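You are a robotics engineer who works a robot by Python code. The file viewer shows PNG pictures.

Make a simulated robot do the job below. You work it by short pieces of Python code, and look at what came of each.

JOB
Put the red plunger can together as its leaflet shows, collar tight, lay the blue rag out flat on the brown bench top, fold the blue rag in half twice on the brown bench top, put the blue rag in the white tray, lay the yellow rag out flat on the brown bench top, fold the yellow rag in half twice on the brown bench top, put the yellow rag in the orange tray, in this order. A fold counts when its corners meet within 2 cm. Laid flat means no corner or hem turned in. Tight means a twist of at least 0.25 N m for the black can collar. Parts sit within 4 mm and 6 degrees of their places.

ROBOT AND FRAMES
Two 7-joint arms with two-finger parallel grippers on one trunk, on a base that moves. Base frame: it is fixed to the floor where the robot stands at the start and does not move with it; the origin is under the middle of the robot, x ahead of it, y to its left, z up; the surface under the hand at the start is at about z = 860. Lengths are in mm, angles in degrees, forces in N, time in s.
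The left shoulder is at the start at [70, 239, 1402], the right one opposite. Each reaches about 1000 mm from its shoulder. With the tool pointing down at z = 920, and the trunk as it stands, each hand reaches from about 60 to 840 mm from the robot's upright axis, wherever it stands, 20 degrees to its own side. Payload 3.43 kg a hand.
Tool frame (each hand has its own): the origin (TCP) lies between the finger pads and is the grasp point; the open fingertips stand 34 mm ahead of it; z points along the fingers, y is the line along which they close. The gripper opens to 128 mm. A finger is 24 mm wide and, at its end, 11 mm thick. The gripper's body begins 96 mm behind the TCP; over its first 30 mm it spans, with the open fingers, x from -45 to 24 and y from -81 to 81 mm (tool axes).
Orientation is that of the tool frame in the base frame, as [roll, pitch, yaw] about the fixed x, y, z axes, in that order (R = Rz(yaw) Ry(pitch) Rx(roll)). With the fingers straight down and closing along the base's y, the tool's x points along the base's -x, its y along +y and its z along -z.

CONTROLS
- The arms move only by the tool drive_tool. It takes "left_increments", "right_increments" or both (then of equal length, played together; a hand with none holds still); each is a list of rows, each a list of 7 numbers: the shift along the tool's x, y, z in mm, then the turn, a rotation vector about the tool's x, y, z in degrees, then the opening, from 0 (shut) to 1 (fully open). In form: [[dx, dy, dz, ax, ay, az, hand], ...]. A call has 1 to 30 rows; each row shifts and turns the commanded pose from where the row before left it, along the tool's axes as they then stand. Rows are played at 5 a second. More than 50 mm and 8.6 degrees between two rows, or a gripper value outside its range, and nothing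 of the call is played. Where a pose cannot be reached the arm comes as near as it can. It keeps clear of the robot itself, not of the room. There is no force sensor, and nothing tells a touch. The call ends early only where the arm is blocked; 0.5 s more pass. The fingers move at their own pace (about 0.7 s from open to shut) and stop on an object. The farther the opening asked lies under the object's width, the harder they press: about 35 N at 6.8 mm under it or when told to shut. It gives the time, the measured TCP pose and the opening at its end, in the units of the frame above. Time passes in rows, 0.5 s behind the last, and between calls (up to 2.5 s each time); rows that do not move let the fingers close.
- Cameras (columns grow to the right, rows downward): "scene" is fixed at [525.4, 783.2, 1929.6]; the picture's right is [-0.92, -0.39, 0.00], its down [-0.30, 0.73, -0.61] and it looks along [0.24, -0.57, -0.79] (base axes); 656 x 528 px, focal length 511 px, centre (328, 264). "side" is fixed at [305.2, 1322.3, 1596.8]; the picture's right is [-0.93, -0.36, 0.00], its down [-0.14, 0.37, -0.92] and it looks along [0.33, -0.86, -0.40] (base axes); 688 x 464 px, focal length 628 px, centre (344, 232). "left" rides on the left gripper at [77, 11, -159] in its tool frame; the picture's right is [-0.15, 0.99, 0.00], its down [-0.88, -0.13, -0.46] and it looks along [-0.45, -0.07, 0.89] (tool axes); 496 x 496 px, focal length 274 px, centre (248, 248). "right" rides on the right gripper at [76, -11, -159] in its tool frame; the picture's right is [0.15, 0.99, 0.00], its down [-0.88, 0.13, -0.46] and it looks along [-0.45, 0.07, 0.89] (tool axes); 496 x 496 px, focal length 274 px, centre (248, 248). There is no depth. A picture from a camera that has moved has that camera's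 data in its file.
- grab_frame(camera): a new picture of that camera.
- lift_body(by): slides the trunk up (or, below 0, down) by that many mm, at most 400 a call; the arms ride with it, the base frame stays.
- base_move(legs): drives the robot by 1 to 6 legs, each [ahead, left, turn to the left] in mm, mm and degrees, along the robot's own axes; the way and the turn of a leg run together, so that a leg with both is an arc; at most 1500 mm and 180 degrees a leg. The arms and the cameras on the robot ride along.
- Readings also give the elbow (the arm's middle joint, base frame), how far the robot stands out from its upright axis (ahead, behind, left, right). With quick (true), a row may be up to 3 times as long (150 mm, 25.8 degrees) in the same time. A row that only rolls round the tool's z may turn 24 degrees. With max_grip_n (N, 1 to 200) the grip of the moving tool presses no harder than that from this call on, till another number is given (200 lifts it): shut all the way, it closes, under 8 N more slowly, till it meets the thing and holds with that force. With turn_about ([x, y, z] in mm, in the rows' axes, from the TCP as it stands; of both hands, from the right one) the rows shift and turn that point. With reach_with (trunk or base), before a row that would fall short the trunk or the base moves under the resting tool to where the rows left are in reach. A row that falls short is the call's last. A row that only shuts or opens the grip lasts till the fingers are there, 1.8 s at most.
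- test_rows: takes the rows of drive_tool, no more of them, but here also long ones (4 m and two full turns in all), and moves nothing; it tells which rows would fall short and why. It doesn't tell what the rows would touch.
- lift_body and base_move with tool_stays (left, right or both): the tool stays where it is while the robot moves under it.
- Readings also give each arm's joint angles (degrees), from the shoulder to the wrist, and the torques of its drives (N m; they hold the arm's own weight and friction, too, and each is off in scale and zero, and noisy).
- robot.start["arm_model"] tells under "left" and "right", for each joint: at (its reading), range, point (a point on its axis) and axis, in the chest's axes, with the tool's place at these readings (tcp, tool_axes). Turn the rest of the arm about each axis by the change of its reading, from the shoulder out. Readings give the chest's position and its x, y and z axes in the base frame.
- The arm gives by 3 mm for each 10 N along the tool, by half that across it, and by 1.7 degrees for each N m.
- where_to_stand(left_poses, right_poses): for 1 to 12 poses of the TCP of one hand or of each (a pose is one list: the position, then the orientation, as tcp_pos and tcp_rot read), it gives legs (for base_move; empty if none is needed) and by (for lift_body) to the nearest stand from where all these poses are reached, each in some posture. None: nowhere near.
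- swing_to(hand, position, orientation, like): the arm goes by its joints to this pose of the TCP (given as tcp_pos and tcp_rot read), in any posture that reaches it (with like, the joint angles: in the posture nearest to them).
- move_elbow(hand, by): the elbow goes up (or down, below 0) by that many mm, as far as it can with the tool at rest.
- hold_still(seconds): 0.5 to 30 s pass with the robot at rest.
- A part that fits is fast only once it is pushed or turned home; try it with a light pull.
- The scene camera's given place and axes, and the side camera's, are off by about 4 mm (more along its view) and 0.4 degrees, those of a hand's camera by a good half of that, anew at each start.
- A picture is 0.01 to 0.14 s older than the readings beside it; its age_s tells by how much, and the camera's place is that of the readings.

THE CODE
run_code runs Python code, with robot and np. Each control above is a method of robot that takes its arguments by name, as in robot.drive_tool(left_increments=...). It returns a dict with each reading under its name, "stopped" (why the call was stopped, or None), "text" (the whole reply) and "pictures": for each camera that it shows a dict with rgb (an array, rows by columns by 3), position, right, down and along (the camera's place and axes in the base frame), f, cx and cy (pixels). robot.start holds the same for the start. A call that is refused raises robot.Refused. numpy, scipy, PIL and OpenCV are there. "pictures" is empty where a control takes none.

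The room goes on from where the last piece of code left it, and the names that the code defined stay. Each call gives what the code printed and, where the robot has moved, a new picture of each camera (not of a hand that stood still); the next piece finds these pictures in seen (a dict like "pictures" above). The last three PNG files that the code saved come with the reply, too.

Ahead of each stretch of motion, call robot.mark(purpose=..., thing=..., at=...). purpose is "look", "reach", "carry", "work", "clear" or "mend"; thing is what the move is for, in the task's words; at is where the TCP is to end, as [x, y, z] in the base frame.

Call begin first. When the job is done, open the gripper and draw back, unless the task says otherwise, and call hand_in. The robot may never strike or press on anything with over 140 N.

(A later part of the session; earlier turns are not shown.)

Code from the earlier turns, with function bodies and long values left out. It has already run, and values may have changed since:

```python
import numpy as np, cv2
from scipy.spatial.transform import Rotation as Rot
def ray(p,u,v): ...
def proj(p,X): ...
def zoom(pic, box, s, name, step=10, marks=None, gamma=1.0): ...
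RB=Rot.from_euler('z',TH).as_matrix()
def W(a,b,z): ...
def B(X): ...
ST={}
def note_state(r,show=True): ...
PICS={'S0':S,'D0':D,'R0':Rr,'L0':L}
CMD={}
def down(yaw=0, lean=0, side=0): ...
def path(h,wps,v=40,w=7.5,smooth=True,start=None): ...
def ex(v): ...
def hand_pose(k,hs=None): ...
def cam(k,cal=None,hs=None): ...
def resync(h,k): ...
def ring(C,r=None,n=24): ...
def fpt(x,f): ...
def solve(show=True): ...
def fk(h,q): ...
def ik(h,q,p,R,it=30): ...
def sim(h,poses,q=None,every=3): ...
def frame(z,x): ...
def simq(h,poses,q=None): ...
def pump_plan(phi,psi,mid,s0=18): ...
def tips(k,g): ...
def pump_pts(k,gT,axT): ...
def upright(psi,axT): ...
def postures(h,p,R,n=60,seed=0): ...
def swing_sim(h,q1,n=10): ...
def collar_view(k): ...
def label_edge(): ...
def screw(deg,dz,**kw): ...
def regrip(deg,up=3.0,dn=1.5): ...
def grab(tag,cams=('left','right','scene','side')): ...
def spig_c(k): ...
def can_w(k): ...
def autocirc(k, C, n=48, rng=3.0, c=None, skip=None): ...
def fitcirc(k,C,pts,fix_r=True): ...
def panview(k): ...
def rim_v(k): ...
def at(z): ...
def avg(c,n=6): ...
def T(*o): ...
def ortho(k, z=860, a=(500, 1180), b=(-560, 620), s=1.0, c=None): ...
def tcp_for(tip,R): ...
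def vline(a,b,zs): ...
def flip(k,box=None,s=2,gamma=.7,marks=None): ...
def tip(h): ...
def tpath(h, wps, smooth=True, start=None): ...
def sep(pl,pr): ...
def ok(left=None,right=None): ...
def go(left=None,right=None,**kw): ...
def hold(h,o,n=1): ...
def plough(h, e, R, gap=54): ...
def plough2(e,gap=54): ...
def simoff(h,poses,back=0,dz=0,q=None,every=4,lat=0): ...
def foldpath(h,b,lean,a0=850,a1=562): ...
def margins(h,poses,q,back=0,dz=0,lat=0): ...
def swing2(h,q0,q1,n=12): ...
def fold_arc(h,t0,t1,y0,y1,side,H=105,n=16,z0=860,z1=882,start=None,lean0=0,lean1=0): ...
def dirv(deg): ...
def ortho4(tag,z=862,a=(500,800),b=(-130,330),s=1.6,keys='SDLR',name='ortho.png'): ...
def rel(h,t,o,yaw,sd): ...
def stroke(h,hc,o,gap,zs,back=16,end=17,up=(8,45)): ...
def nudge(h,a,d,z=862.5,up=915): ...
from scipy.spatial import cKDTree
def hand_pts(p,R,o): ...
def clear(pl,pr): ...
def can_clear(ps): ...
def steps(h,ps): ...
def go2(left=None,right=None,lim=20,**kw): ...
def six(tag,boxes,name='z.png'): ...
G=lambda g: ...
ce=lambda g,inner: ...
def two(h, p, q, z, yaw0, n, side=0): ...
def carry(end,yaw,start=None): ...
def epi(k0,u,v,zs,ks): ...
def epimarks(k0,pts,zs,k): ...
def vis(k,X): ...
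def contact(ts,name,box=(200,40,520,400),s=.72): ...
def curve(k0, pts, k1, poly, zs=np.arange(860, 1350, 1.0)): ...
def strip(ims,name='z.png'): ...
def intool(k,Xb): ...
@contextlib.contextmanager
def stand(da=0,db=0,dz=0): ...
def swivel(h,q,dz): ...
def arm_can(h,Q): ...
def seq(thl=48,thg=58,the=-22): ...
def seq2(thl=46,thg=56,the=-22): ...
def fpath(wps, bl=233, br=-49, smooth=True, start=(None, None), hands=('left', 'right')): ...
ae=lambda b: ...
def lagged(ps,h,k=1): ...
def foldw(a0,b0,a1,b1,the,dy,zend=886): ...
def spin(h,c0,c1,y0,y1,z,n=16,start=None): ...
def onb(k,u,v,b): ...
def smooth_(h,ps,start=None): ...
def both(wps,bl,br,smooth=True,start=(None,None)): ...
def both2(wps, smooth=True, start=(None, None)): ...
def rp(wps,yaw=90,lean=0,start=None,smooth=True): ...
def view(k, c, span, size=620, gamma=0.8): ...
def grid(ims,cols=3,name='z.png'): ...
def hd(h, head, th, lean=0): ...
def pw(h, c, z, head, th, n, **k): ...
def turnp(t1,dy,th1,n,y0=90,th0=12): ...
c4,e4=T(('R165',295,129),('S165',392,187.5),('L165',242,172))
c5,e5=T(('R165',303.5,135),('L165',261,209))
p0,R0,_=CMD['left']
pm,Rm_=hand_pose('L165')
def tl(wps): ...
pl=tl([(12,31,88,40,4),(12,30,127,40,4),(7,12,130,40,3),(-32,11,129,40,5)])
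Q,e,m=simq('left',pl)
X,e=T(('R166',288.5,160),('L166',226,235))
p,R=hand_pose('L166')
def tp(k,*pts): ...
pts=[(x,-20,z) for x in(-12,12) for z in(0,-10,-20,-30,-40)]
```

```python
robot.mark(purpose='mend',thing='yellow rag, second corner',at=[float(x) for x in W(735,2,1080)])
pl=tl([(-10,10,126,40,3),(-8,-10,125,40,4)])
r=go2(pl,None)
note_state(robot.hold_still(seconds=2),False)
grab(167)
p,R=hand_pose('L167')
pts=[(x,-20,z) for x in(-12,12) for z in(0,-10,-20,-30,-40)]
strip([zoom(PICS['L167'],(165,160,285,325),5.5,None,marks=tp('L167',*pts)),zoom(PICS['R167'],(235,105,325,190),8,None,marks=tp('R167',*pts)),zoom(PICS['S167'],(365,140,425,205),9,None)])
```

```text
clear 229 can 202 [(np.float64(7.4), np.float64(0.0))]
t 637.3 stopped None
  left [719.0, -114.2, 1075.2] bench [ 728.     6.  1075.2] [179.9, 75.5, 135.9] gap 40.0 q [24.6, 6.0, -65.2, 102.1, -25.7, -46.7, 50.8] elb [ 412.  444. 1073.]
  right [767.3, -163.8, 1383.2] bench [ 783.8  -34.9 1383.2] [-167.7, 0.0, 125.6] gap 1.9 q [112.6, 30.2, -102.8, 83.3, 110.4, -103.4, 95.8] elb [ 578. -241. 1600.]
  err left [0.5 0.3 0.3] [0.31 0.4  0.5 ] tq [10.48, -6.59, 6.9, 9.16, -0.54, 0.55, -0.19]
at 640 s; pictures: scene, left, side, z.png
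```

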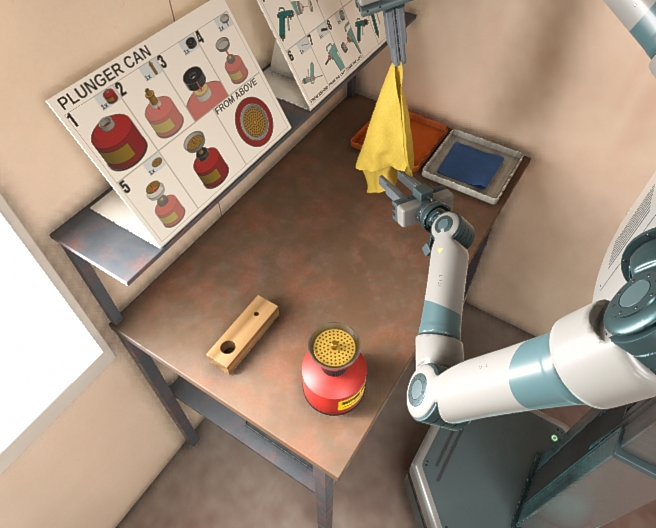

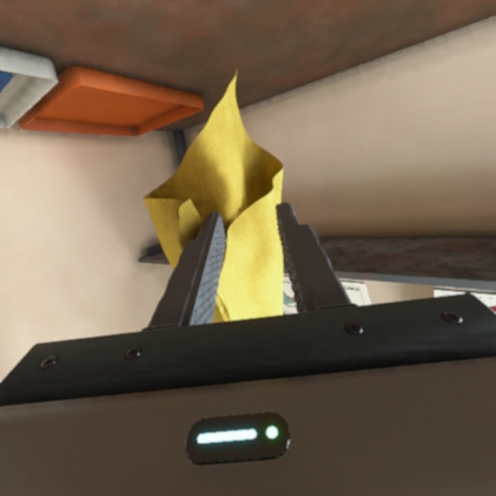

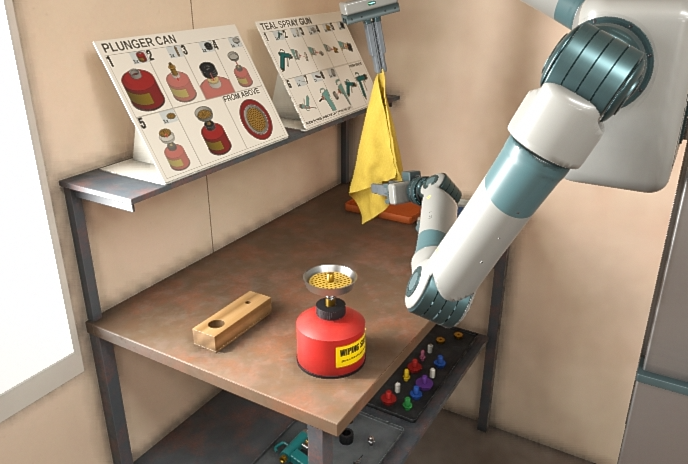

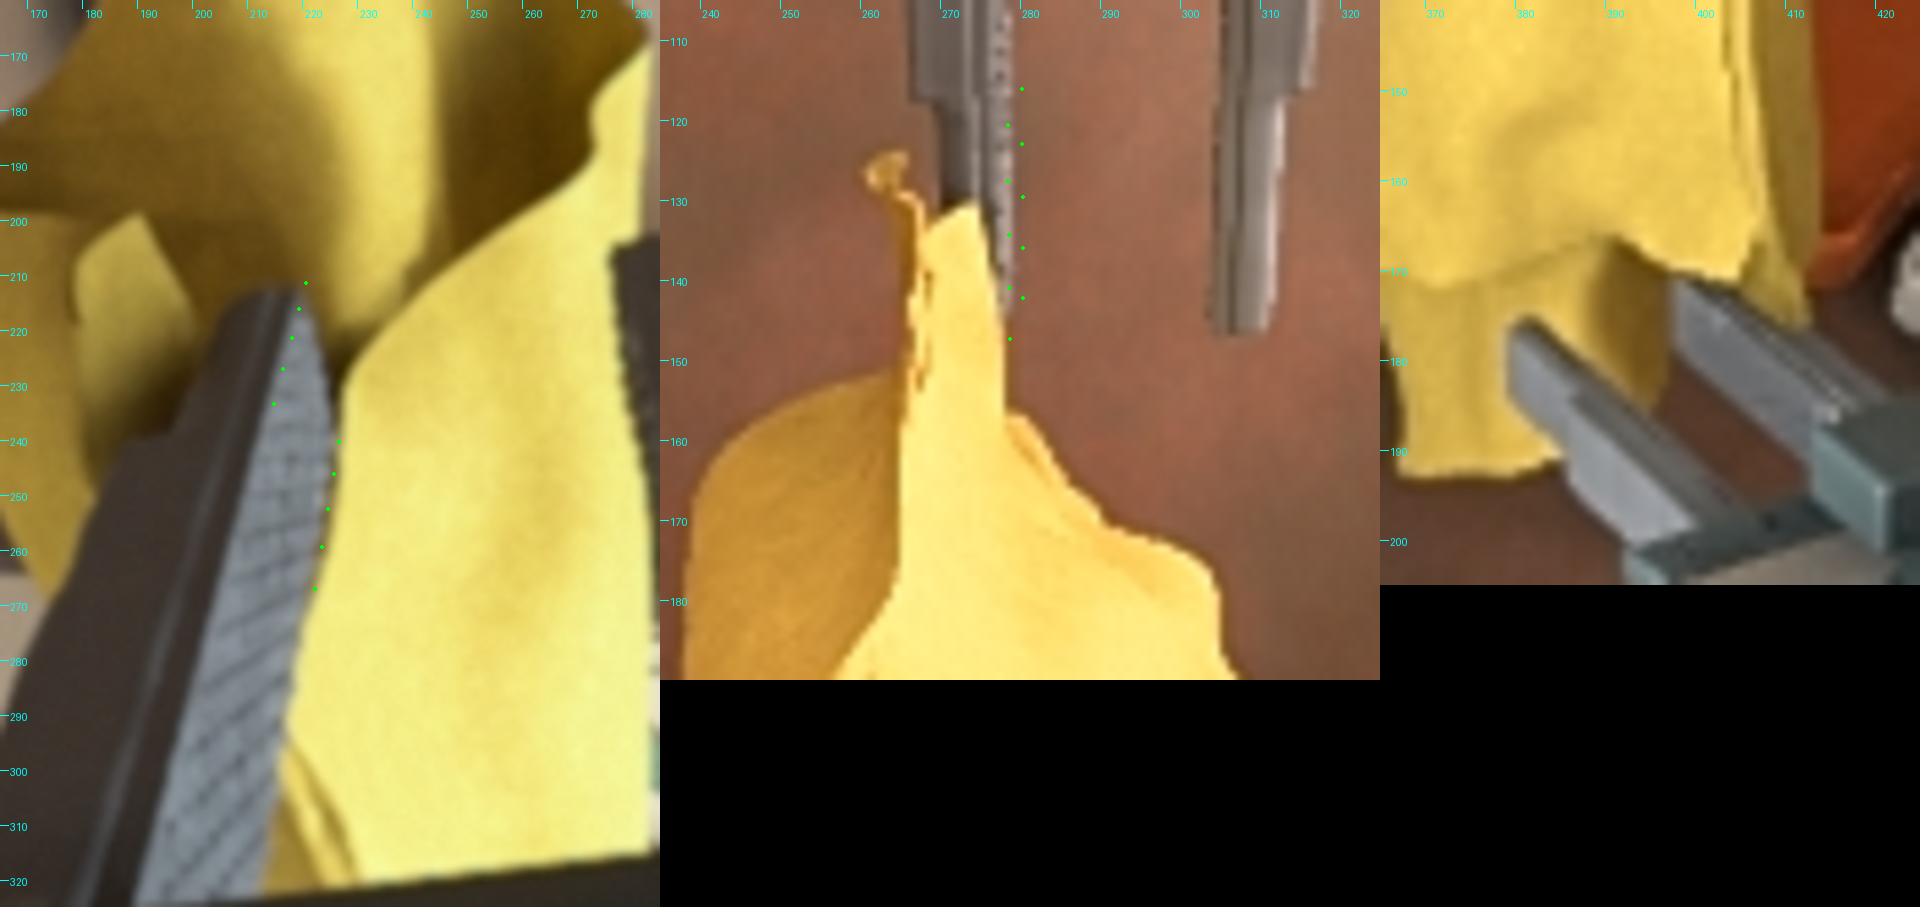

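```python
def curve3(k0,pts,k1,poly,kt):
    poly=np.array(poly,float);dense=np.concatenate([np.linspace(a,b,40) for a,b in zip(poly[:-1],poly[1:])])
    for u,v in pts:
        o,d=ray(cam(k0),u,v);ts=np.arange(100,700,.5);X=o+ts[:,None]*d
        uv=proj(cam(k1),X);dd=cKDTree(dense).query(uv)[0];i=dd.argmin();print((u,v),B(X[i]),'tool',intool(kt,B(X[i])),round(dd[i],1),uv[i].round(1))
curve3('R167',[(274,130.5),(277,140),(278,148),(278,155),(281,157),(285,164),(290,170),(298,173),(304,177)],'S167',[(404,171),(398,170),(394,168.5),(390.5,166),(384,168.5),(376,171.5),(371,172),(364,170)],'L167')
print()
curve3('L167',[(228,230),(233,220),(240,212),(250,204),(258,198),(272,190)],'S167',[(404,171),(398,170),(394,168.5),(390.5,166),(384,168.5),(376,171.5),(371,172),(364,170)],'L167')
print(T(('L167',190,199),('R167',264,124.5)),intool('L167',T(('L167',190,199),('R167',264,124.5))[0]))
```

```text
(274, 130.5) [ 722.6  -20.4 1096.8] tool [-23.2 -25.5 -29.2] 1.0 [405. 171.]
(277, 140) [ 736.   -25.1 1088.5] tool [-18.6 -21.8 -13.8] 0.0 [400.5 170.4]
(278, 148) [ 746.7  -31.4 1080.8] tool [-14.3 -20.9   0.1] 0.0 [397.4 169.8]
(278, 155) [ 755.7  -38.3 1073.9] tool [-10.5 -21.5  12.8] 0.0 [395.1 169. ]
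(281, 157) [ 760.9  -35.4 1077.7] tool [-14.8 -16.2  14.4] 0.0 [392.9 167.7]
(285, 164) [ 773.9  -36.7 1073.5] tool [-13.6  -9.9  26.5] 0.1 [388.3 166.8]
(290, 170) [ 787.8  -37.1 1060. ] tool [-3.5 -2.4 41.3] 0.1 [382.9 168.9]
(298, 173) [ 800.5  -29.8 1051.7] tool [ 3.  10.9 49.5] 0.0 [376.8 171.2]
(304, 177) [ 812.6  -25.5 1046.6] tool [ 6.  21.3 58.1] 0.1 [371.7 172. ]

(228, 230) [ 760.4  -39.5 1073. ] tool [-10.7 -19.9  17.4] 0.0 [393.6 168.3]
(233, 220) [ 775.6  -45.5 1067. ] tool [ -8.9 -16.2  34.4] 0.1 [389.1 166.5]
(240, 212) [ 783.3  -42.5 1061.3] tool [-4.6 -9.4 40.3] 0.1 [385.6 167.9]
(250, 204) [ 792.1  -36.8 1055.8] tool [-0.3  0.3 45.6] 0.1 [381.2 169.6]
(258, 198) [ 799.3  -32.2 1051.7] tool [ 2.9  8.2 49.8] 0.1 [377.7 170.8]
(272, 190) [ 813.6  -25.3 1046.6] tool [ 5.8 22.  58.7] 0.1 [371.3 171.9]
(array([ 708.3,  -30.4, 1044.3]), [7.3, 7.3]) [ 29.2 -41.9 -21.9]
at 640 s; pictures: none, as the robot has not moved
```

```python
pl=path('left',[dict(p=p0+Rm_@np.array(w,float),n=1) for w in[(-4,-30,128),(-22,-43,130),(-38,-44,130)]],smooth=False)
r=go2(pl,None)
note_state(robot.hold_still(seconds=1.5),False)
grab(168)
p,R=hand_pose('L168')
pts=[(x,-20,z) for x in(-12,12) for z in(0,-10,-20,-30,-40)]
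strip([zoom(PICS['L168'],(165,160,285,325),5.5,None,marks=tp('L168',*pts)),zoom(PICS['R168'],(215,105,305,190),8,None,marks=tp('R168',*pts)),zoom(PICS['S168'],(375,130,435,195),9,None)])
```

```text
clear 219 can 235 [(np.float64(22.3), np.float64(0.0))]
t 641.0 stopped None
  left [703.7, -147.4, 1104.5] bench [ 718.4  -29.2 1104.5] [179.9, 75.5, 135.8] gap 40.0 q [25.8, 1.5, -66.1, 102.4, -25.3, -51.4, 48.8] elb [ 418.  410. 1075.]
  right [767.4, -163.4, 1383.1] bench [ 783.8  -34.5 1383.1] [-167.7, 0.0, 125.6] gap 1.9 q [112.6, 30.1, -102.8, 83.3, 110.4, -103.5, 95.8] elb [ 578. -241. 1600.]
  err left [0.1 0.  1.8] [0.31 0.4  0.4 ] tq [10.99, -9.11, 6.87, 9.45, -0.42, 0.56, -0.18]
at 644 s; pictures: scene, left, side, z.png
```

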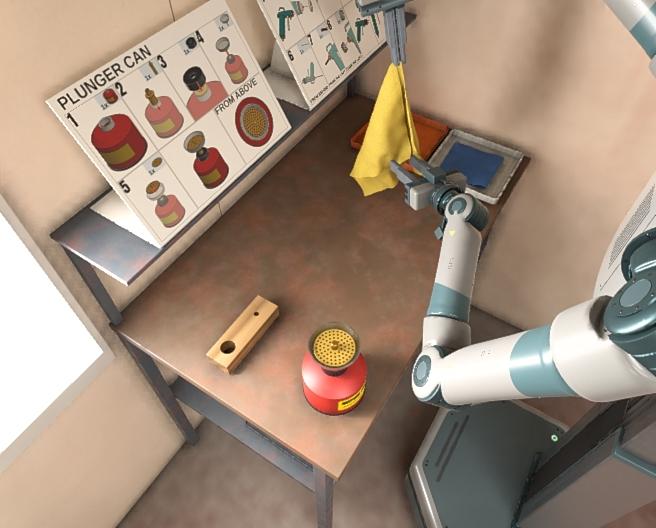

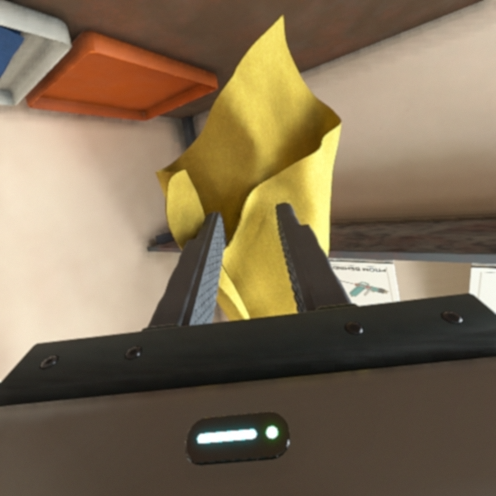

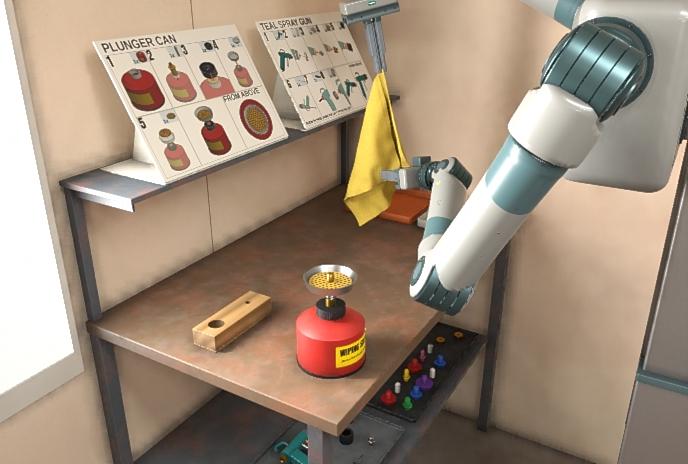

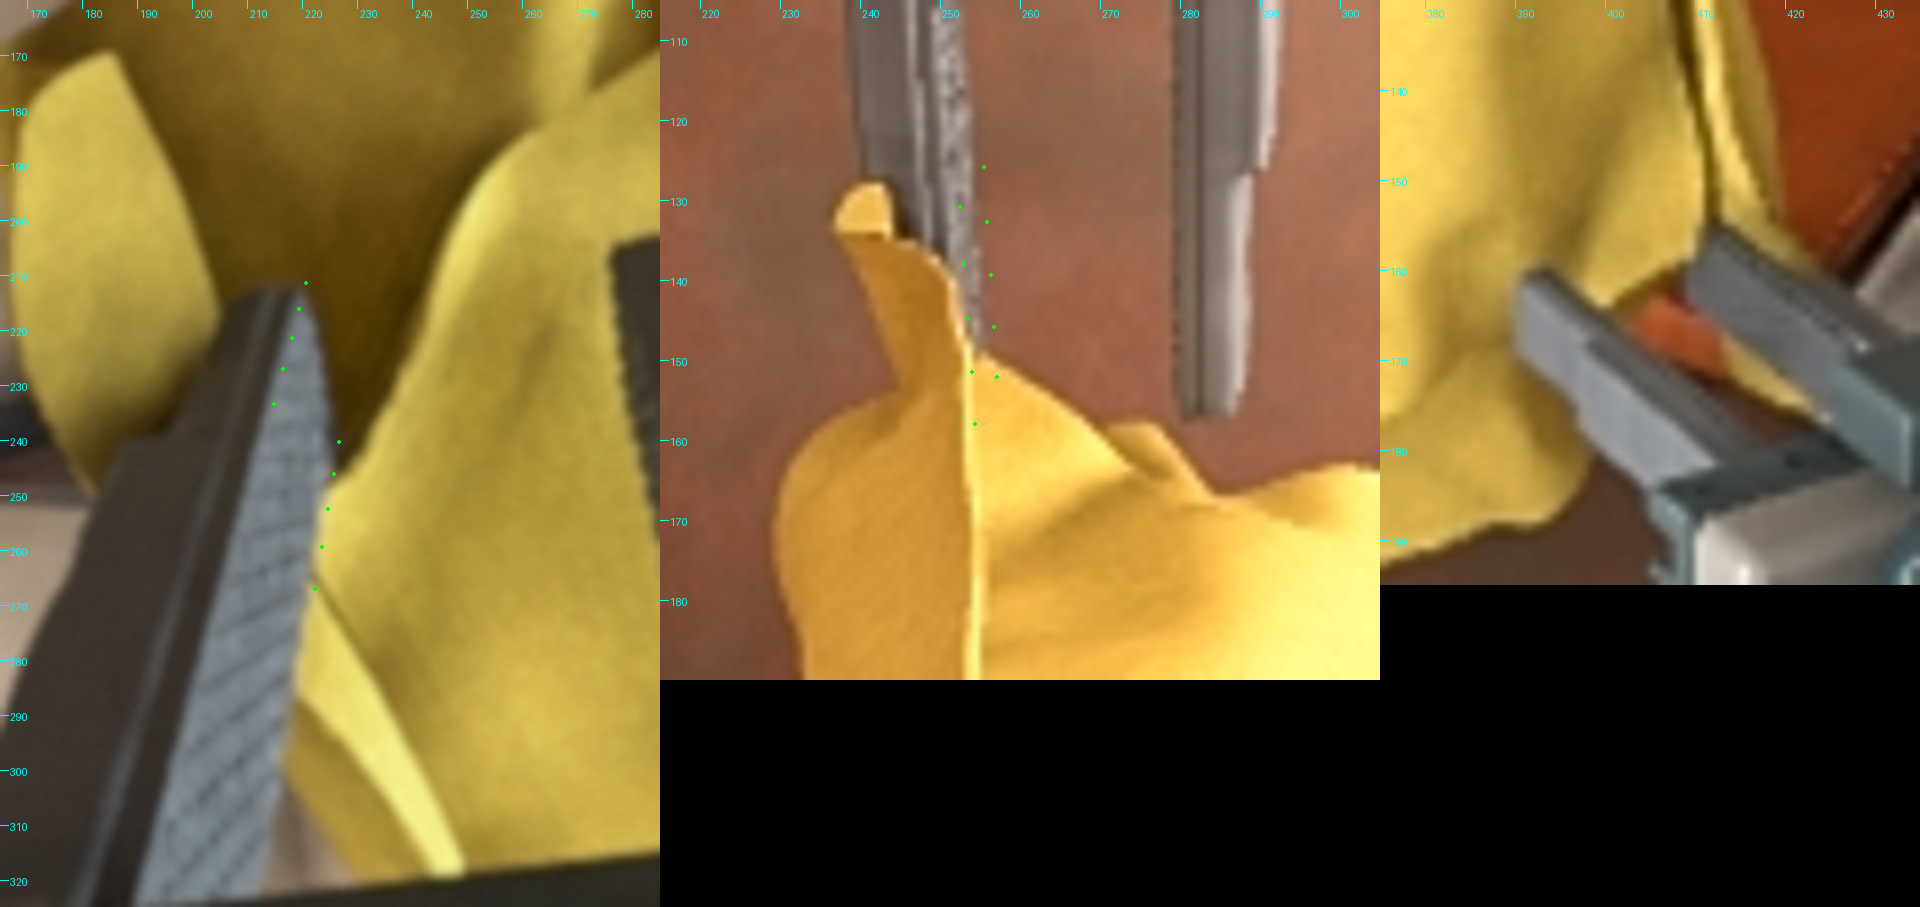

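```python
def ang(R1,R2): return np.degrees(Rot.from_matrix(R1.T@R2).magnitude())
def Rr_lay(f,L=65,S=48):
    # right hand holding the top hem along its fingers: f=0 hanging, f=1 lying
    Ra=down(-90,-L);Rb=down(0,0,-S)
    return Ra@Rot.from_rotvec(f*Rot.from_matrix(Ra.T@Rb).as_rotvec()).as_matrix()
for L in(50,65):
  for up in(0,-120,-240):
    q=swivel('right',ST['right_joint angles'],up) if up else None
    s1=tpath('right',[dict(t=(820,-45,1215),R=Rr_lay(0,L),n=14)])
    s2=tpath('right',[dict(t=(a,-42,z),R=Rr_lay(f,L),n=n) for a,z,f,n in[(884,1172,0,3),(868,1148,0,2),(820,1134,.05,2),(740,1055,.2,4),(660,972,.45,4),(590,900,.85,5),(552,874,1,3)]],start=s1[-1])
    s3=tpath('right',[dict(t=(552,-80,876),n=3),dict(t=(545,-85,915),n=2),dict(t=(545,-44,850),R=down(90,0,48),n=12)],start=s2[-1])
    Q,e,m=simq('right',s1+s2+s3,q);eb=np.array([B(fk('right',x)[2][3]) for x in Q])
    print(L,up,round(e,1),m,'elb b',eb[:,1].min().round(),'|q6|min',np.abs(Q[:,5]).min().round(),'step',np.abs(np.diff(Q,axis=0)).max().round());print('    ',Q[14].round(),eb[14].round(),Q[38].round(),eb[38].round(),Q[-1].round())
print(ang(CMD['right'][1],Rr_lay(0)),ang(Rr_lay(0),Rr_lay(1)),ang(Rr_lay(1),down(90,0,48)))
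```

```text
50 0 0.3 [59. 54. 43. 16. 28. 12. 68.] elb b -439.0 |q6|min 33.0 step 18.0
     [ 83.  52. -89.  79. 135. -67. 104.] [ 505. -371. 1420.] [ 33.  62. -81.  98. 119. -35.  -4.] [ 350. -414. 1264.] [  27.   48. -104.  121.  -32.  -79.   17.]
50 -120 0.3 [64. 54. 64. 16. 55.  1. 56.] elb b -415.0 |q6|min 54.0 step 12.0
     [ 58.  45. -44.  79. 109. -86. 116.] [ 504. -339. 1308.] [  6.  53. -39.  98.  98. -55.   6.] [ 272. -381. 1185.] [ -2.  46. -66. 121. -34. -66.  -4.]
50 -240 0.3 [64. 54. 64. 16. 55.  1. 56.] elb b -415.0 |q6|min 54.0 step 12.0
     [ 58.  45. -44.  79. 109. -86. 116.] [ 504. -339. 1308.] [  6.  53. -39.  98.  98. -55.   6.] [ 272. -381. 1185.] [ -2.  46. -66. 121. -34. -66.  -4.]
65 0 0.3 [59. 54. 43. 16. 15. 12. 74.] elb b -439.0 |q6|min 34.0 step 18.0
     [ 74.  52. -82.  73. 148. -69.  91.] [ 496. -372. 1380.] [ 33.  62. -80.  98. 118. -35.  -3.] [ 348. -414. 1263.] [  27.   48. -104.  121.  -32.  -79.   17.]
65 -120 0.3 [61. 54. 64. 16. 44.  1. 65.] elb b -408.0 |q6|min 57.0 step 12.0
     [ 52.  44. -38.  73. 120. -84. 106.] [ 489. -335. 1276.] [  4.  51. -34.  98.  95. -58.   6.] [ 263. -372. 1173.] [ -5.  45. -62. 121. -34. -64.  -7.]
65 -240 0.3 [61. 54. 64. 16. 44.  1. 65.] elb b -408.0 |q6|min 57.0 step 12.0
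     [ 52.  44. -38.  73. 120. -84. 106.] [ 489. -335. 1276.] [  4.  51. -34.  98.  95. -58.   6.] [ 263. -372. 1173.] [ -5.  45. -62. 121. -34. -64.  -7.]
82.22309121389306 91.25187613815315 123.52248781407009
at 644 s; pictures: none, as the robot has not moved
```

```python
c4=np.array([738.8,3.2,1049]);hdg=-46;u=np.array([np.cos(np.radians(hdg)),np.sin(np.radians(hdg)),0]);v=np.array([-u[1],u[0],0])
pl=path('left',[dict(p=p0+Rm_@np.array(w[:3],float),n=w[3]) for w in[(-12,-5,125,5),(-2,18,112,3),(2,14,78,3)]],smooth=False)
pl=smooth_('left',pl+tpath('left',[dict(t=tuple(c4-30*u-8*v+[0,0,14]),R=down(360+hdg,78),o=G(56),n=4)],start=pl[-1],smooth=False))
Q,e,m=simq('left',pl);print(e,m,arm_can('left',Q));assert arm_can('left',Q)>40
r=go2(pl,None)
note_state(robot.hold_still(seconds=3),False)
grab(169)
p,R=hand_pose('L169')
strip([zoom(PICS['L169'],(165,130,325,325),4.5,None),zoom(PICS['R169'],(235,75,345,190),6.5,None),zoom(PICS['S169'],(360,140,425,205),7,None)])
```

```text
0.12231122417616118 [ 88.  25.  79.  34. 139.  65. 121.] 81
clear 222 can 152 [(np.float64(11.5), np.float64(2.8))]
t 647.5 stopped None
  left [688.2, -71.5, 1070.7] bench [ 690.6   43.1 1070.7] [-178.6, 77.7, 126.3] gap 55.8 q [25.4, 16.9, -68.7, 109.0, -20.0, -36.2, 50.7] elb [ 413.  525. 1083.]
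  right [767.3, -163.4, 1383.2] bench [ 783.7  -34.5 1383.2] [-167.7, 0.0, 125.6] gap 1.9 q [112.6, 30.2, -102.9, 83.3, 110.3, -103.4, 95.8] elb [ 578. -241. 1600.]
  err left [ 1.5 -0.1  0.6] [0.   0.42 0.43] tq [10.33, -1.85, 7.86, 9.39, -0.35, 0.51, -0.22]
at 651 s; pictures: scene, left, side, z.png
```

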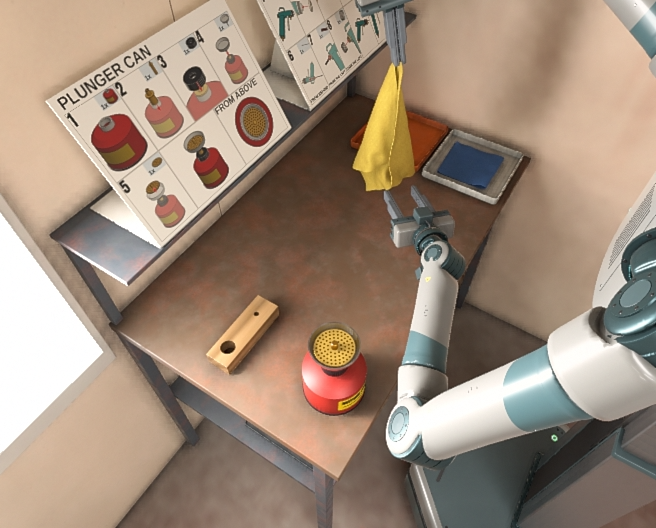

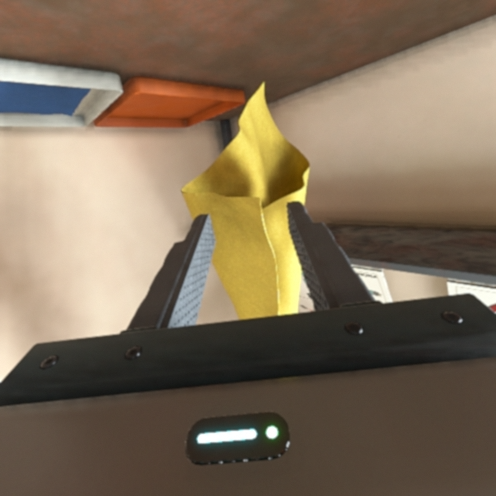

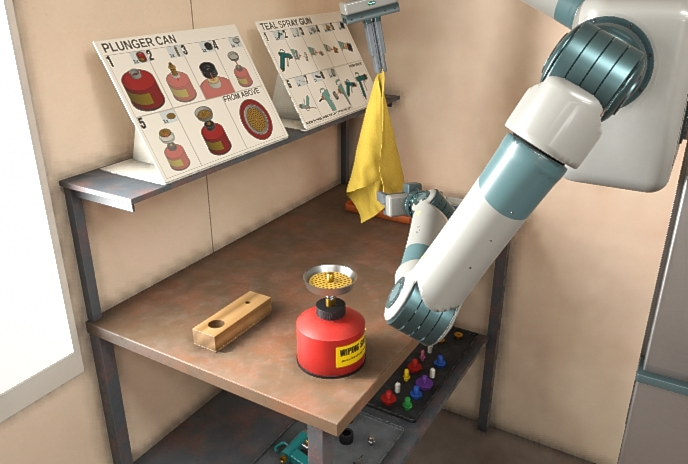

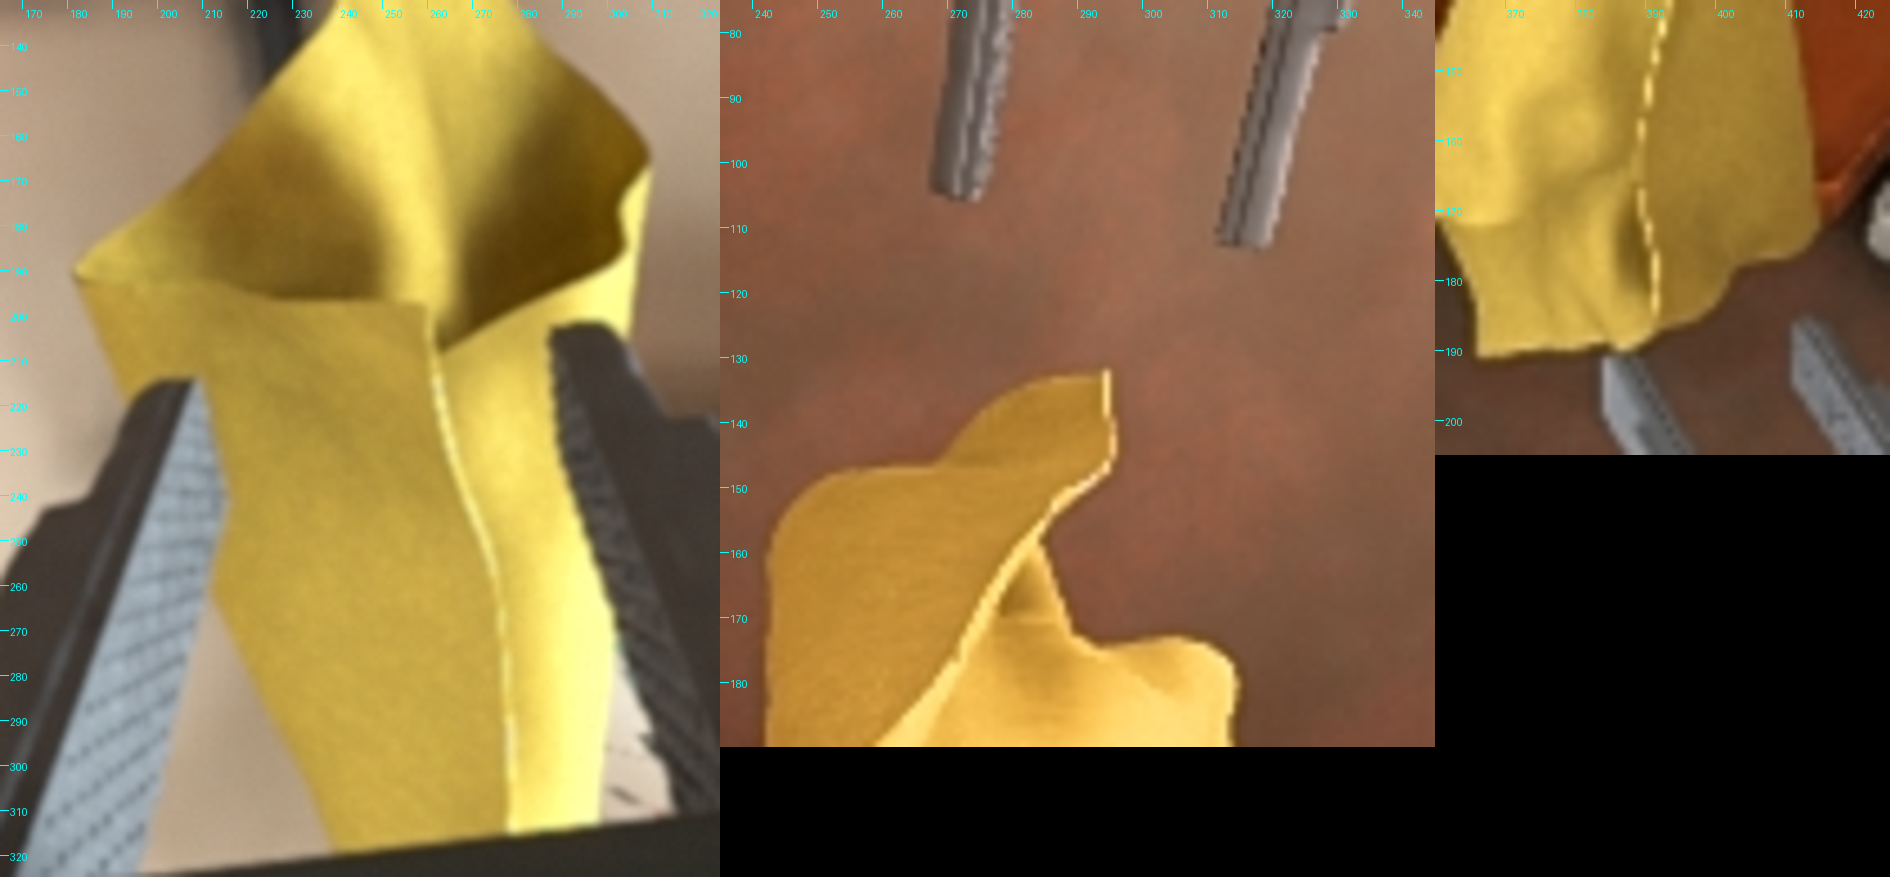

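```python
c4,e=T(('R169',294.5,132),('L169',260,198),('S169',391.5,186.5));print(c4,e,intool('L169',c4))
print('lower edge');curve3('L169',[(250,197),(240,197),(230,196),(220,194),(205,192.5)],'R169',[(294.5,132),(285,133),(278,137),(273,142),(269,147),(255,147),(246,152),(242,162)],'L169')
print('hem');curve3('L169',[(262,212),(266,232),(272,250),(276,268),(278,300)],'R169',[(294.5,132),(295,140),(295,146),(288,152),(282,159),(276,169)],'L169')
print('c5 edge');curve3('L169',[(265,207),(280,199),(295,192),(303,186)],'S169',[(388.5,164),(380,166),(372,172),(362,171)],'L169')
```

```text
[7.4350e+02 5.0000e-01 1.0506e+03] [1.6, 2.2, 1.4] [ 5.5  8.  36.6]
lower edge
(250, 197) [ 739.3   -4.4 1047.5] tool [ 8.4  1.6 37.8] 0.0 [291.3 132.3]
(240, 197) [ 734.9  -12.4 1046.5] tool [ 8.9 -7.1 40.6] 0.1 [285.8 133. ]
(230, 196) [ 732.8  -23.4 1044.8] tool [  9.2 -16.3  47.2] 0.1 [279.7 136. ]
(220, 194) [ 734.7  -40.3 1042.5] tool [  8.7 -26.8  60.8] 0.1 [272.1 143.1]
(205, 192.5) [ 730.3  -58.2 1039.5] tool [  9.6 -42.4  70.9] 0.1 [262.5 147.1]
hem
(262, 212) [ 750.4   -3.5 1062.7] tool [-8.  10.1 41.5] 0.0 [294.9 138.5]
(266, 232) [ 759.6  -10.9 1083.7] tool [-31.   11.4  48.5] 0.0 [293.2 147.5]
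(272, 250) [ 759.1   -5.4 1101. ] tool [-47.   14.8  40.6] 0.4 [295.4 146.1]
(276, 268) [ 759.2   -3.1 1119. ] tool [-64.3  16.4  35.2] 1.1 [296.1 146.3]
(278, 300) [ 751.2    2.2 1148.3] tool [-90.9  14.2  19.8] 0.0 [295.  140.6]
c5 edge
(265, 207) [ 793.3  -41.5 1065.1] tool [-22.5  14.1  96.8] 0.0 [382.  165.5]
(280, 199) [ 803.3  -27.4 1058.5] tool [-15.5  31.1  95.2] 0.1 [375.6 169.4]
(295, 192) [ 815.8  -16.2 1053.3] tool [-10.7  47.9  97.1] 0.0 [368.9 171.7]
(303, 186) [ 829.9  -15.6 1048.8] tool [ -8.3  58.4 107.2] 0.0 [363.8 171.2]
at 651 s; pictures: none, as the robot has not moved
```

```python
pr=turnp((780,-40,1350),35,12,12,y0=-45)
c4=np.array([727,-28,1050.6]);hdg=-58;u=np.array([np.cos(np.radians(hdg)),np.sin(np.radians(hdg)),0]);v=np.array([-u[1],u[0],0])
pl=tpath('left',[dict(t=tuple(c4-32*u-4*v+[0,0,17]),R=down(360+hdg,80),n=11)])
Q,e,m=simq('left',pl+tpath('left',[dict(t=tuple(c4+25*u+[0,0,8]),n=4)],start=pl[-1]));print(e,m,arm_can('left',Q));assert arm_can('left',Q)>30
r=go2(pl,pr)
note_state(robot.hold_still(seconds=3),False)
grab(170)
strip([zoom(PICS['L170'],(165,130,325,325),4.5,None),zoom(PICS['R170'],(235,75,355,190),6,None),zoom(PICS['S170'],(365,140,430,205),7,None)])
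```

```text
0.241884837187125 [ 92.  36.  73.  36. 144.  81. 121.] 45
clear 270 can 115 [(np.float64(1.7), np.float64(1.1)), (np.float64(0.5), np.float64(3.8))]
t 654.0 stopped None
  left [684.3, -87.6, 1073.8] bench [ 689.4   26.5 1073.8] [-178.9, 79.8, 113.8] gap 55.8 q [33.5, 19.8, -74.2, 105.3, -11.5, -23.3, 49.9] elb [ 457.  545. 1113.]
  right [765.5, -161.2, 1383.5] bench [ 781.6  -32.6 1383.5] [-167.8, -0.2, 160.5] gap 1.9 q [112.5, 31.4, -100.4, 89.8, 104.0, -102.9, 66.0] elb [ 569. -246. 1598.]
  err left [0.5 1.1 0.3] [0.06 0.27 0.22] tq [12.34, 0.26, 9.93, 8.64, -0.24, 0.57, -0.14]
  err right [0.4 0.4 0.2] [-0.16  0.23  0.  ] tq [28.14, -2.49, 9.44, -2.26, -0.14, -0.09, 0.0]
at 657 s; pictures: scene, right, left, side, z.png
```

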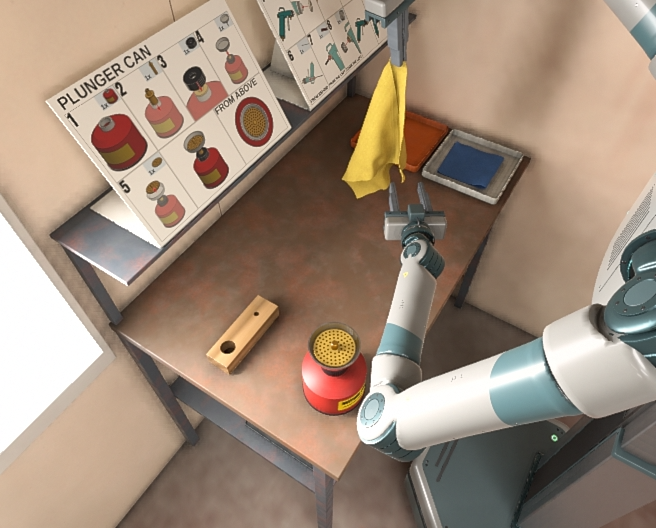

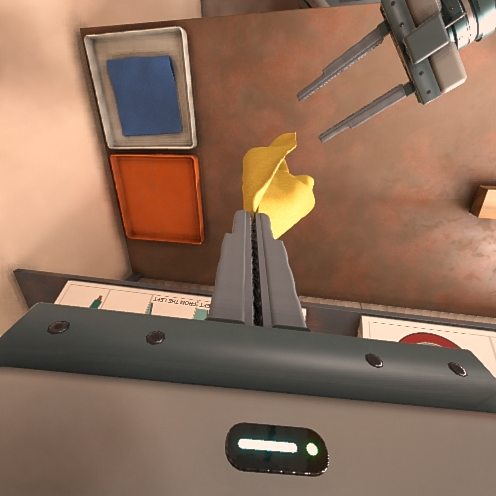

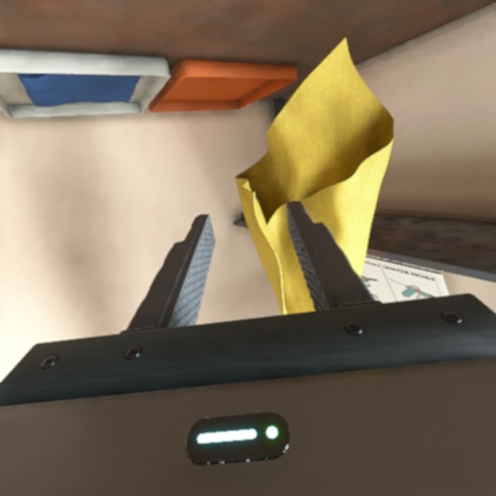

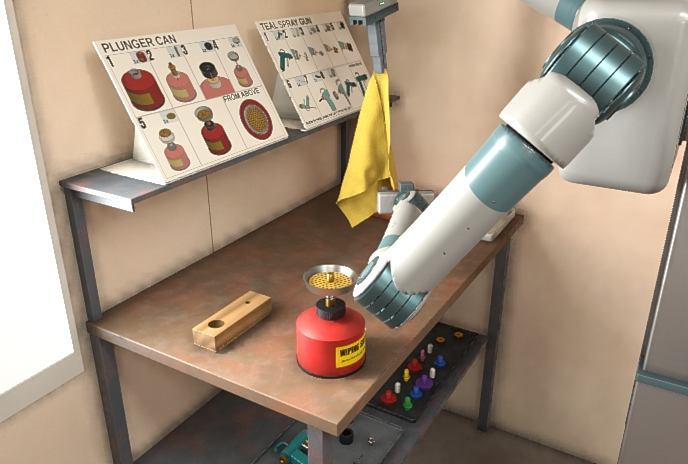

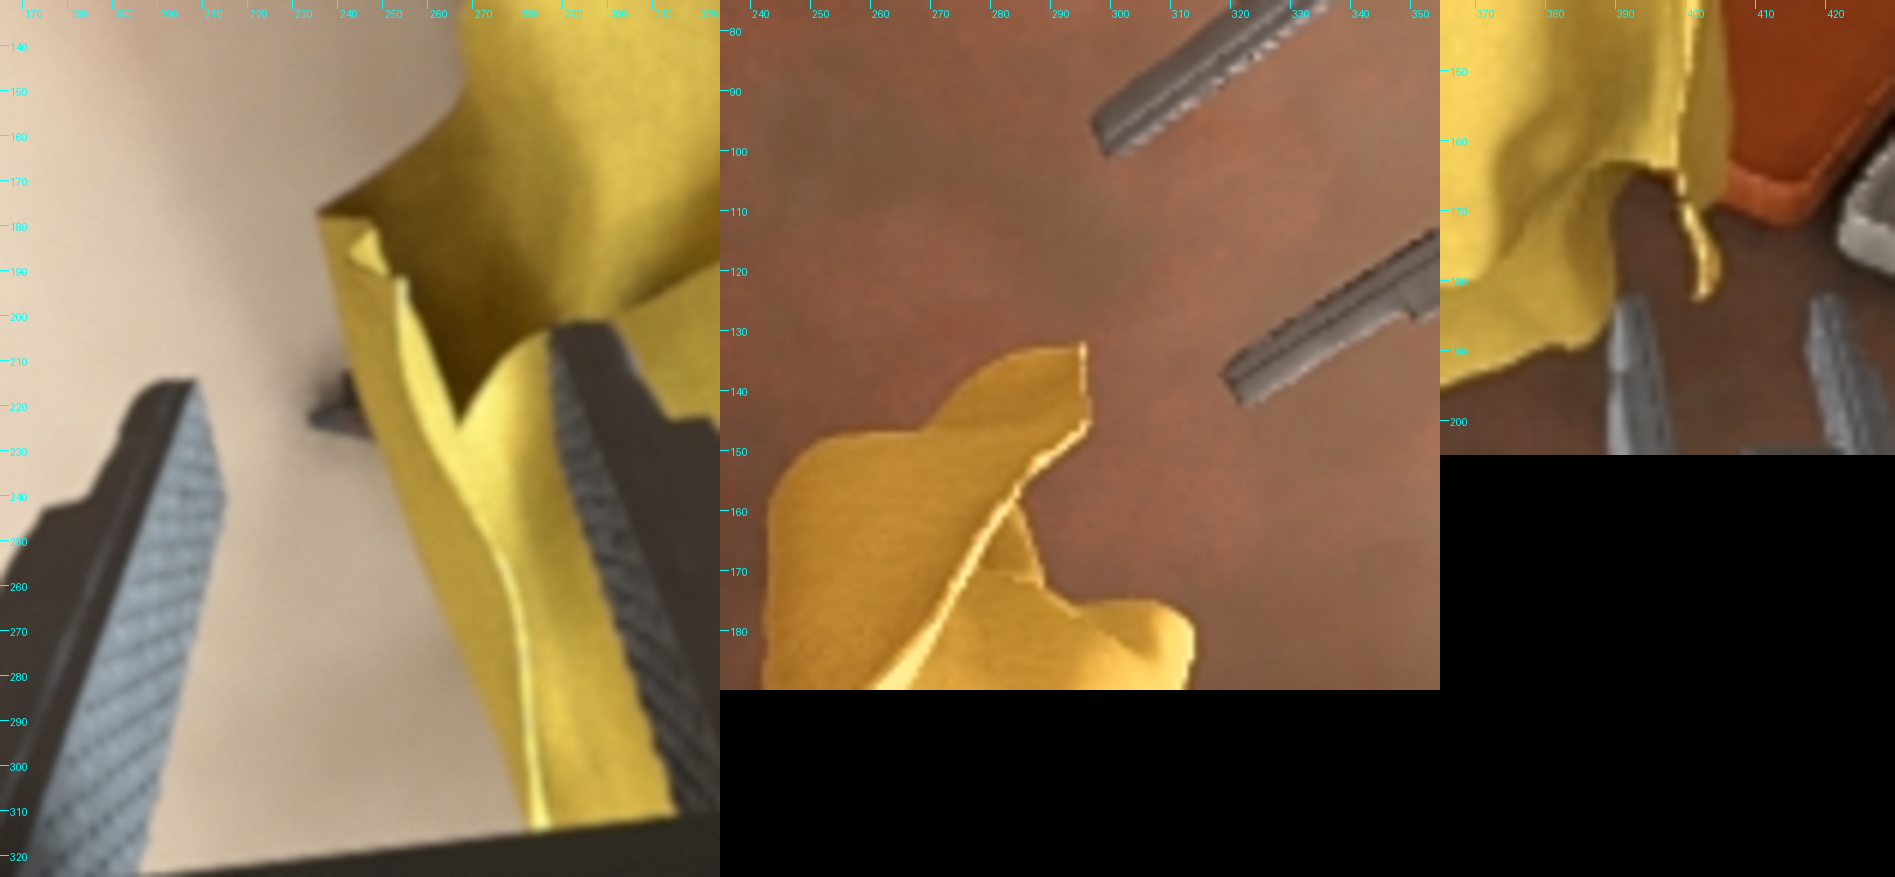

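```python
c4,e=T(('R170',295.5,132),('L170',254,192),('S170',402.5,182.5));ct=intool('L170',c4);print(c4,e,ct)
X,e=T(('S170',398.5,164),('L170',267,226));print('c5?',X,e,intool('L170',X))
p0,R0,_=CMD['left'];pm,Rm_=hand_pose('L170')
tx,ty,tz=ct[0]-10,ct[1]-1,ct[2]+27
pl=tl([(tx*.7,ty*.8,tz*.55,44,3),(tx,ty,tz,36,3),(tx,ty,tz+1,12,2),(tx,ty,tz+2,0,1)])
Q,e,m=simq('left',pl);print(e,m,arm_can('left',Q));assert arm_can('left',Q)>30
robot.mark(purpose='reach',thing='yellow rag, second corner',at=[float(x) for x in pl[-1][0]])
r=go2(lagged(pl,'left'),None)
grab(171)
strip([zoom(PICS['L171'],(165,130,325,325),4.5,None),zoom(PICS['R171'],(235,75,355,190),6,None),zoom(PICS['S171'],(365,140,430,205),7,None)])
```

```text
[ 727.2  -26.4 1050.2] [1.6, 2.1, 1.6] [12.1  3.8 34. ]
c5? [ 751.4  -46.2 1086. ] [0.4, 0.4] [-28.4  13.6  56.8]
0.13959005490241314 [100.  35.  73.  40. 152.  93. 122.] 43
clear 249 can 117 [(np.float64(11.2), np.float64(0.0))]
t 660.4 stopped None
  left [711.4, -145.3, 1060.9] bench [ 725.6  -25.9 1060.9] [179.7, 79.6, 112.3] gap 2.1 q [35.9, 12.1, -74.1, 93.7, -10.8, -19.7, 49.1] elb [ 480.  487. 1114.]
  right [765.5, -161.6, 1383.4] bench [ 781.7  -33.  1383.4] [-167.8, -0.2, 160.5] gap 1.9 q [112.5, 31.4, -100.4, 89.8, 104.0, -102.9, 66.0] elb [ 569. -246. 1598.]
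  err left [ 1.5 -0.7  0.8] [0.37 0.17 0.1 ] tq [13.58, -2.68, 9.66, 8.81, -0.12, 0.54, -0.13]
at 661 s; pictures: scene, left, side, z.png
```

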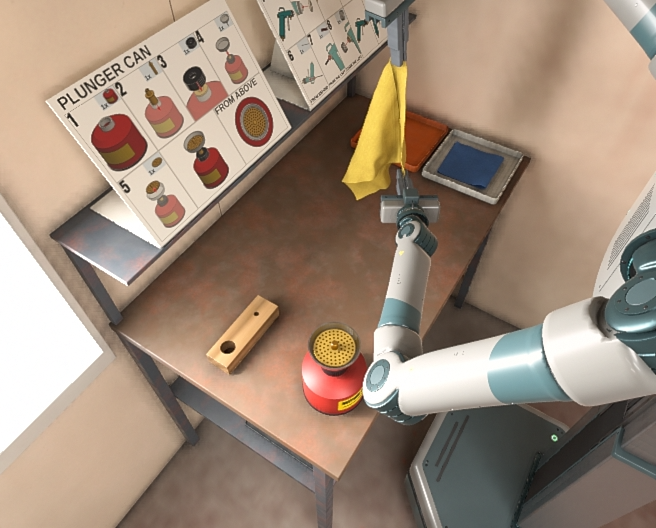

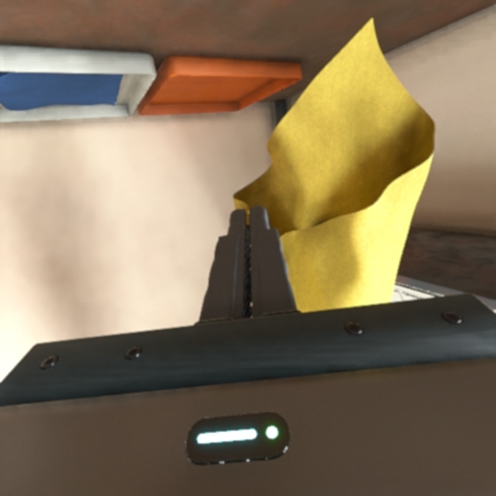

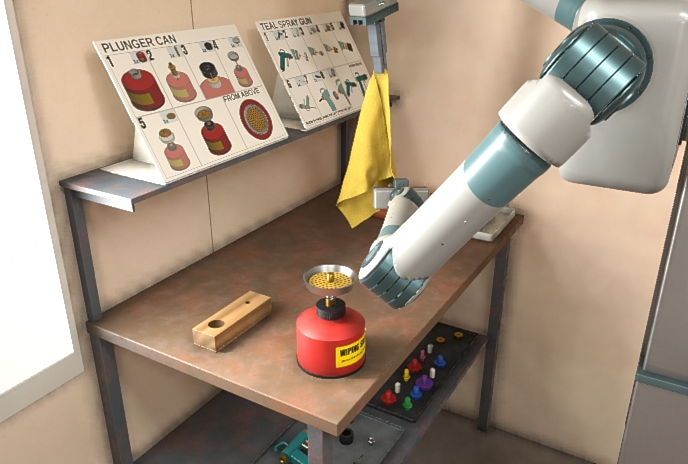

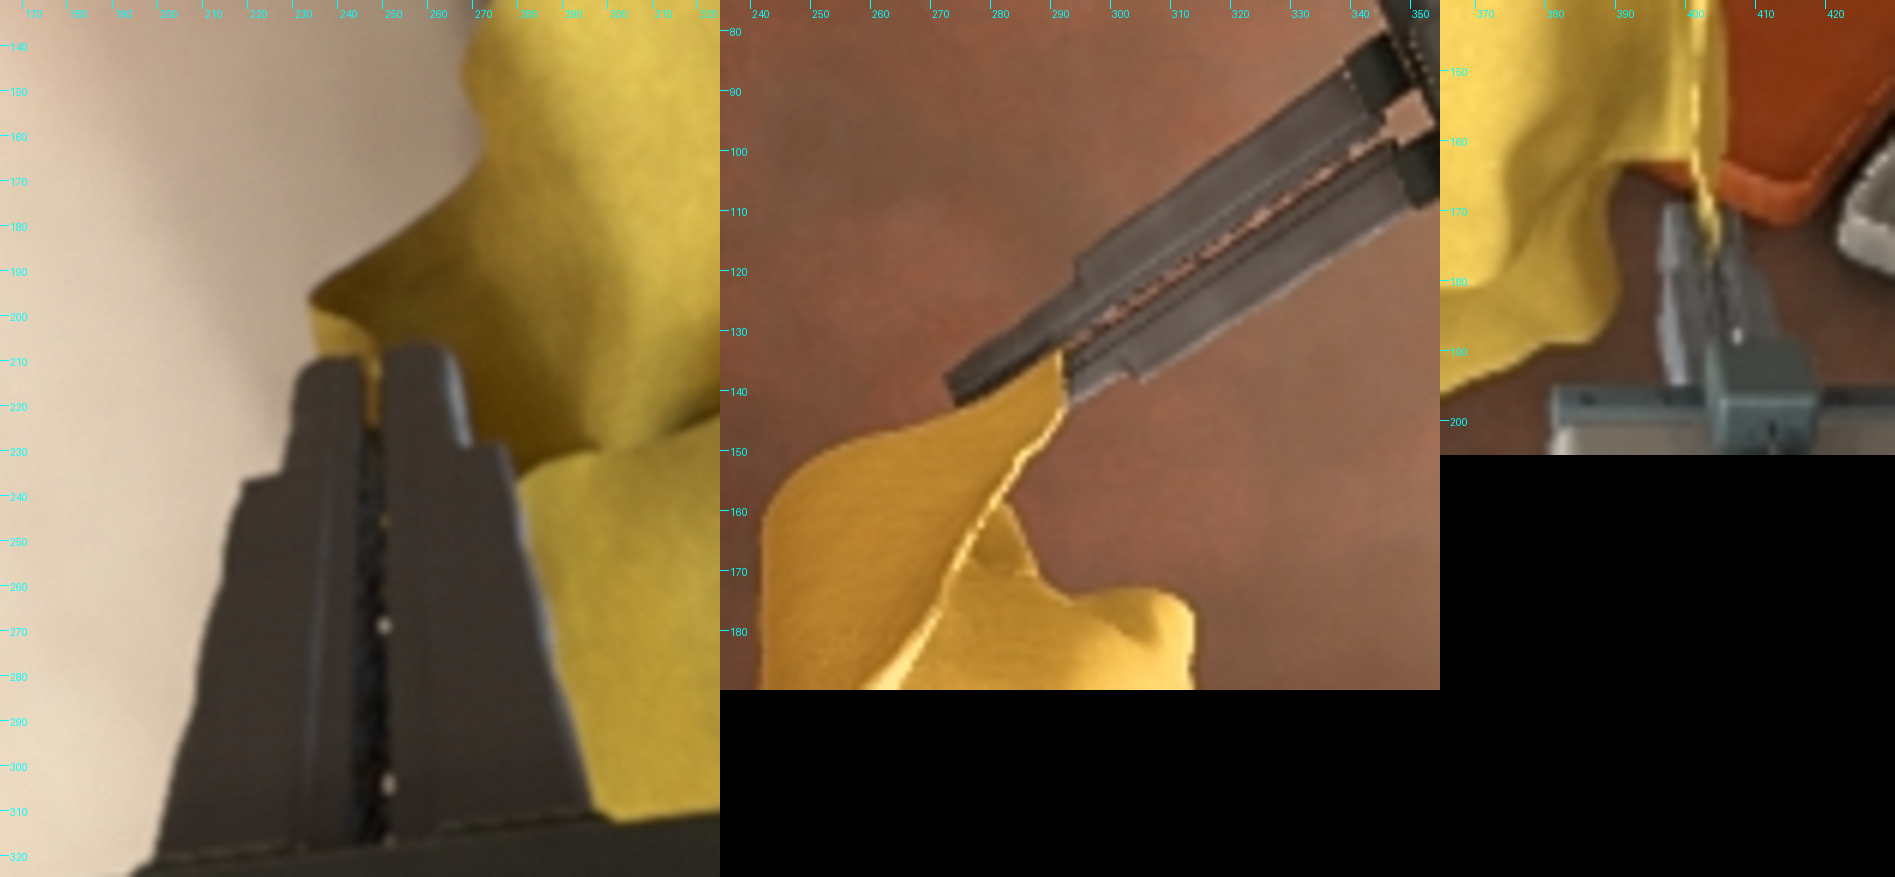

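```python
def lw(hp,yaw,lean,n):
    R=down(yaw,lean);return dict(t=tuple(np.array(hp,float)+25*(R[:,2]@RB)),R=R,n=n)
pl=tpath('left',[lw((735,20,1078),296,70,3),lw((772,100,1112),286,54,5),lw((810,200,1180),276,26,6),lw((835,230,1228),270,0,5)])
pr=tpath('right',[dict(t=(785,-41,1348),R=down(-26,-5,9),n=3),dict(t=(797,-42,1343),R=down(-56,-18,5),n=5),dict(t=(815,-44,1305),R=down(-84,-40,1),n=6),dict(t=(835,-45,1218),R=down(-90,-60),n=5)])
print(ok(pl,pr),steps('left',pl),steps('right',pr),min(clear(pl,pr)),min(can_clear(pl)))
print([int(np.linalg.norm(a[0]+9*a[1][:,2]-b[0]-34*b[1][:,2])) for a,b in zip(pl,pr)])
for h,p in(('left',pl),('right',pr)):
    Q,e,m=simq(h,p);eb=np.array([B(fk(h,x)[2][3]) for x in Q]);print(h,round(e,1),m,arm_can(h,Q),eb[:,1].min(),eb[-1].round(),Q[-1].round(),np.abs(Q[:,5]).min().round())
```

```text
True (np.float64(21.5), np.float64(5.3)) (np.float64(19.7), np.float64(6.7)) 223 116
[292, 287, 282, 278, 275, 272, 271, 271, 269, 265, 263, 263, 266, 271, 271, 267, 265, 267, 271, 275]
left 0.3 [ 50.  23.   1.  43. 118.  61.  40.] 41 409.4 [ 608.  409. 1647.] [ 120.    0. -146.   77.  -36.   54.  132.] 3.0
right 0.3 [58. 54. 47. 56. 19. 12. 63.] 641 -363.5 [ 510. -363. 1396.] [ 78.  51. -86.  71. 145. -69.  94.] 69.0
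at 661 s; pictures: scene, side
```

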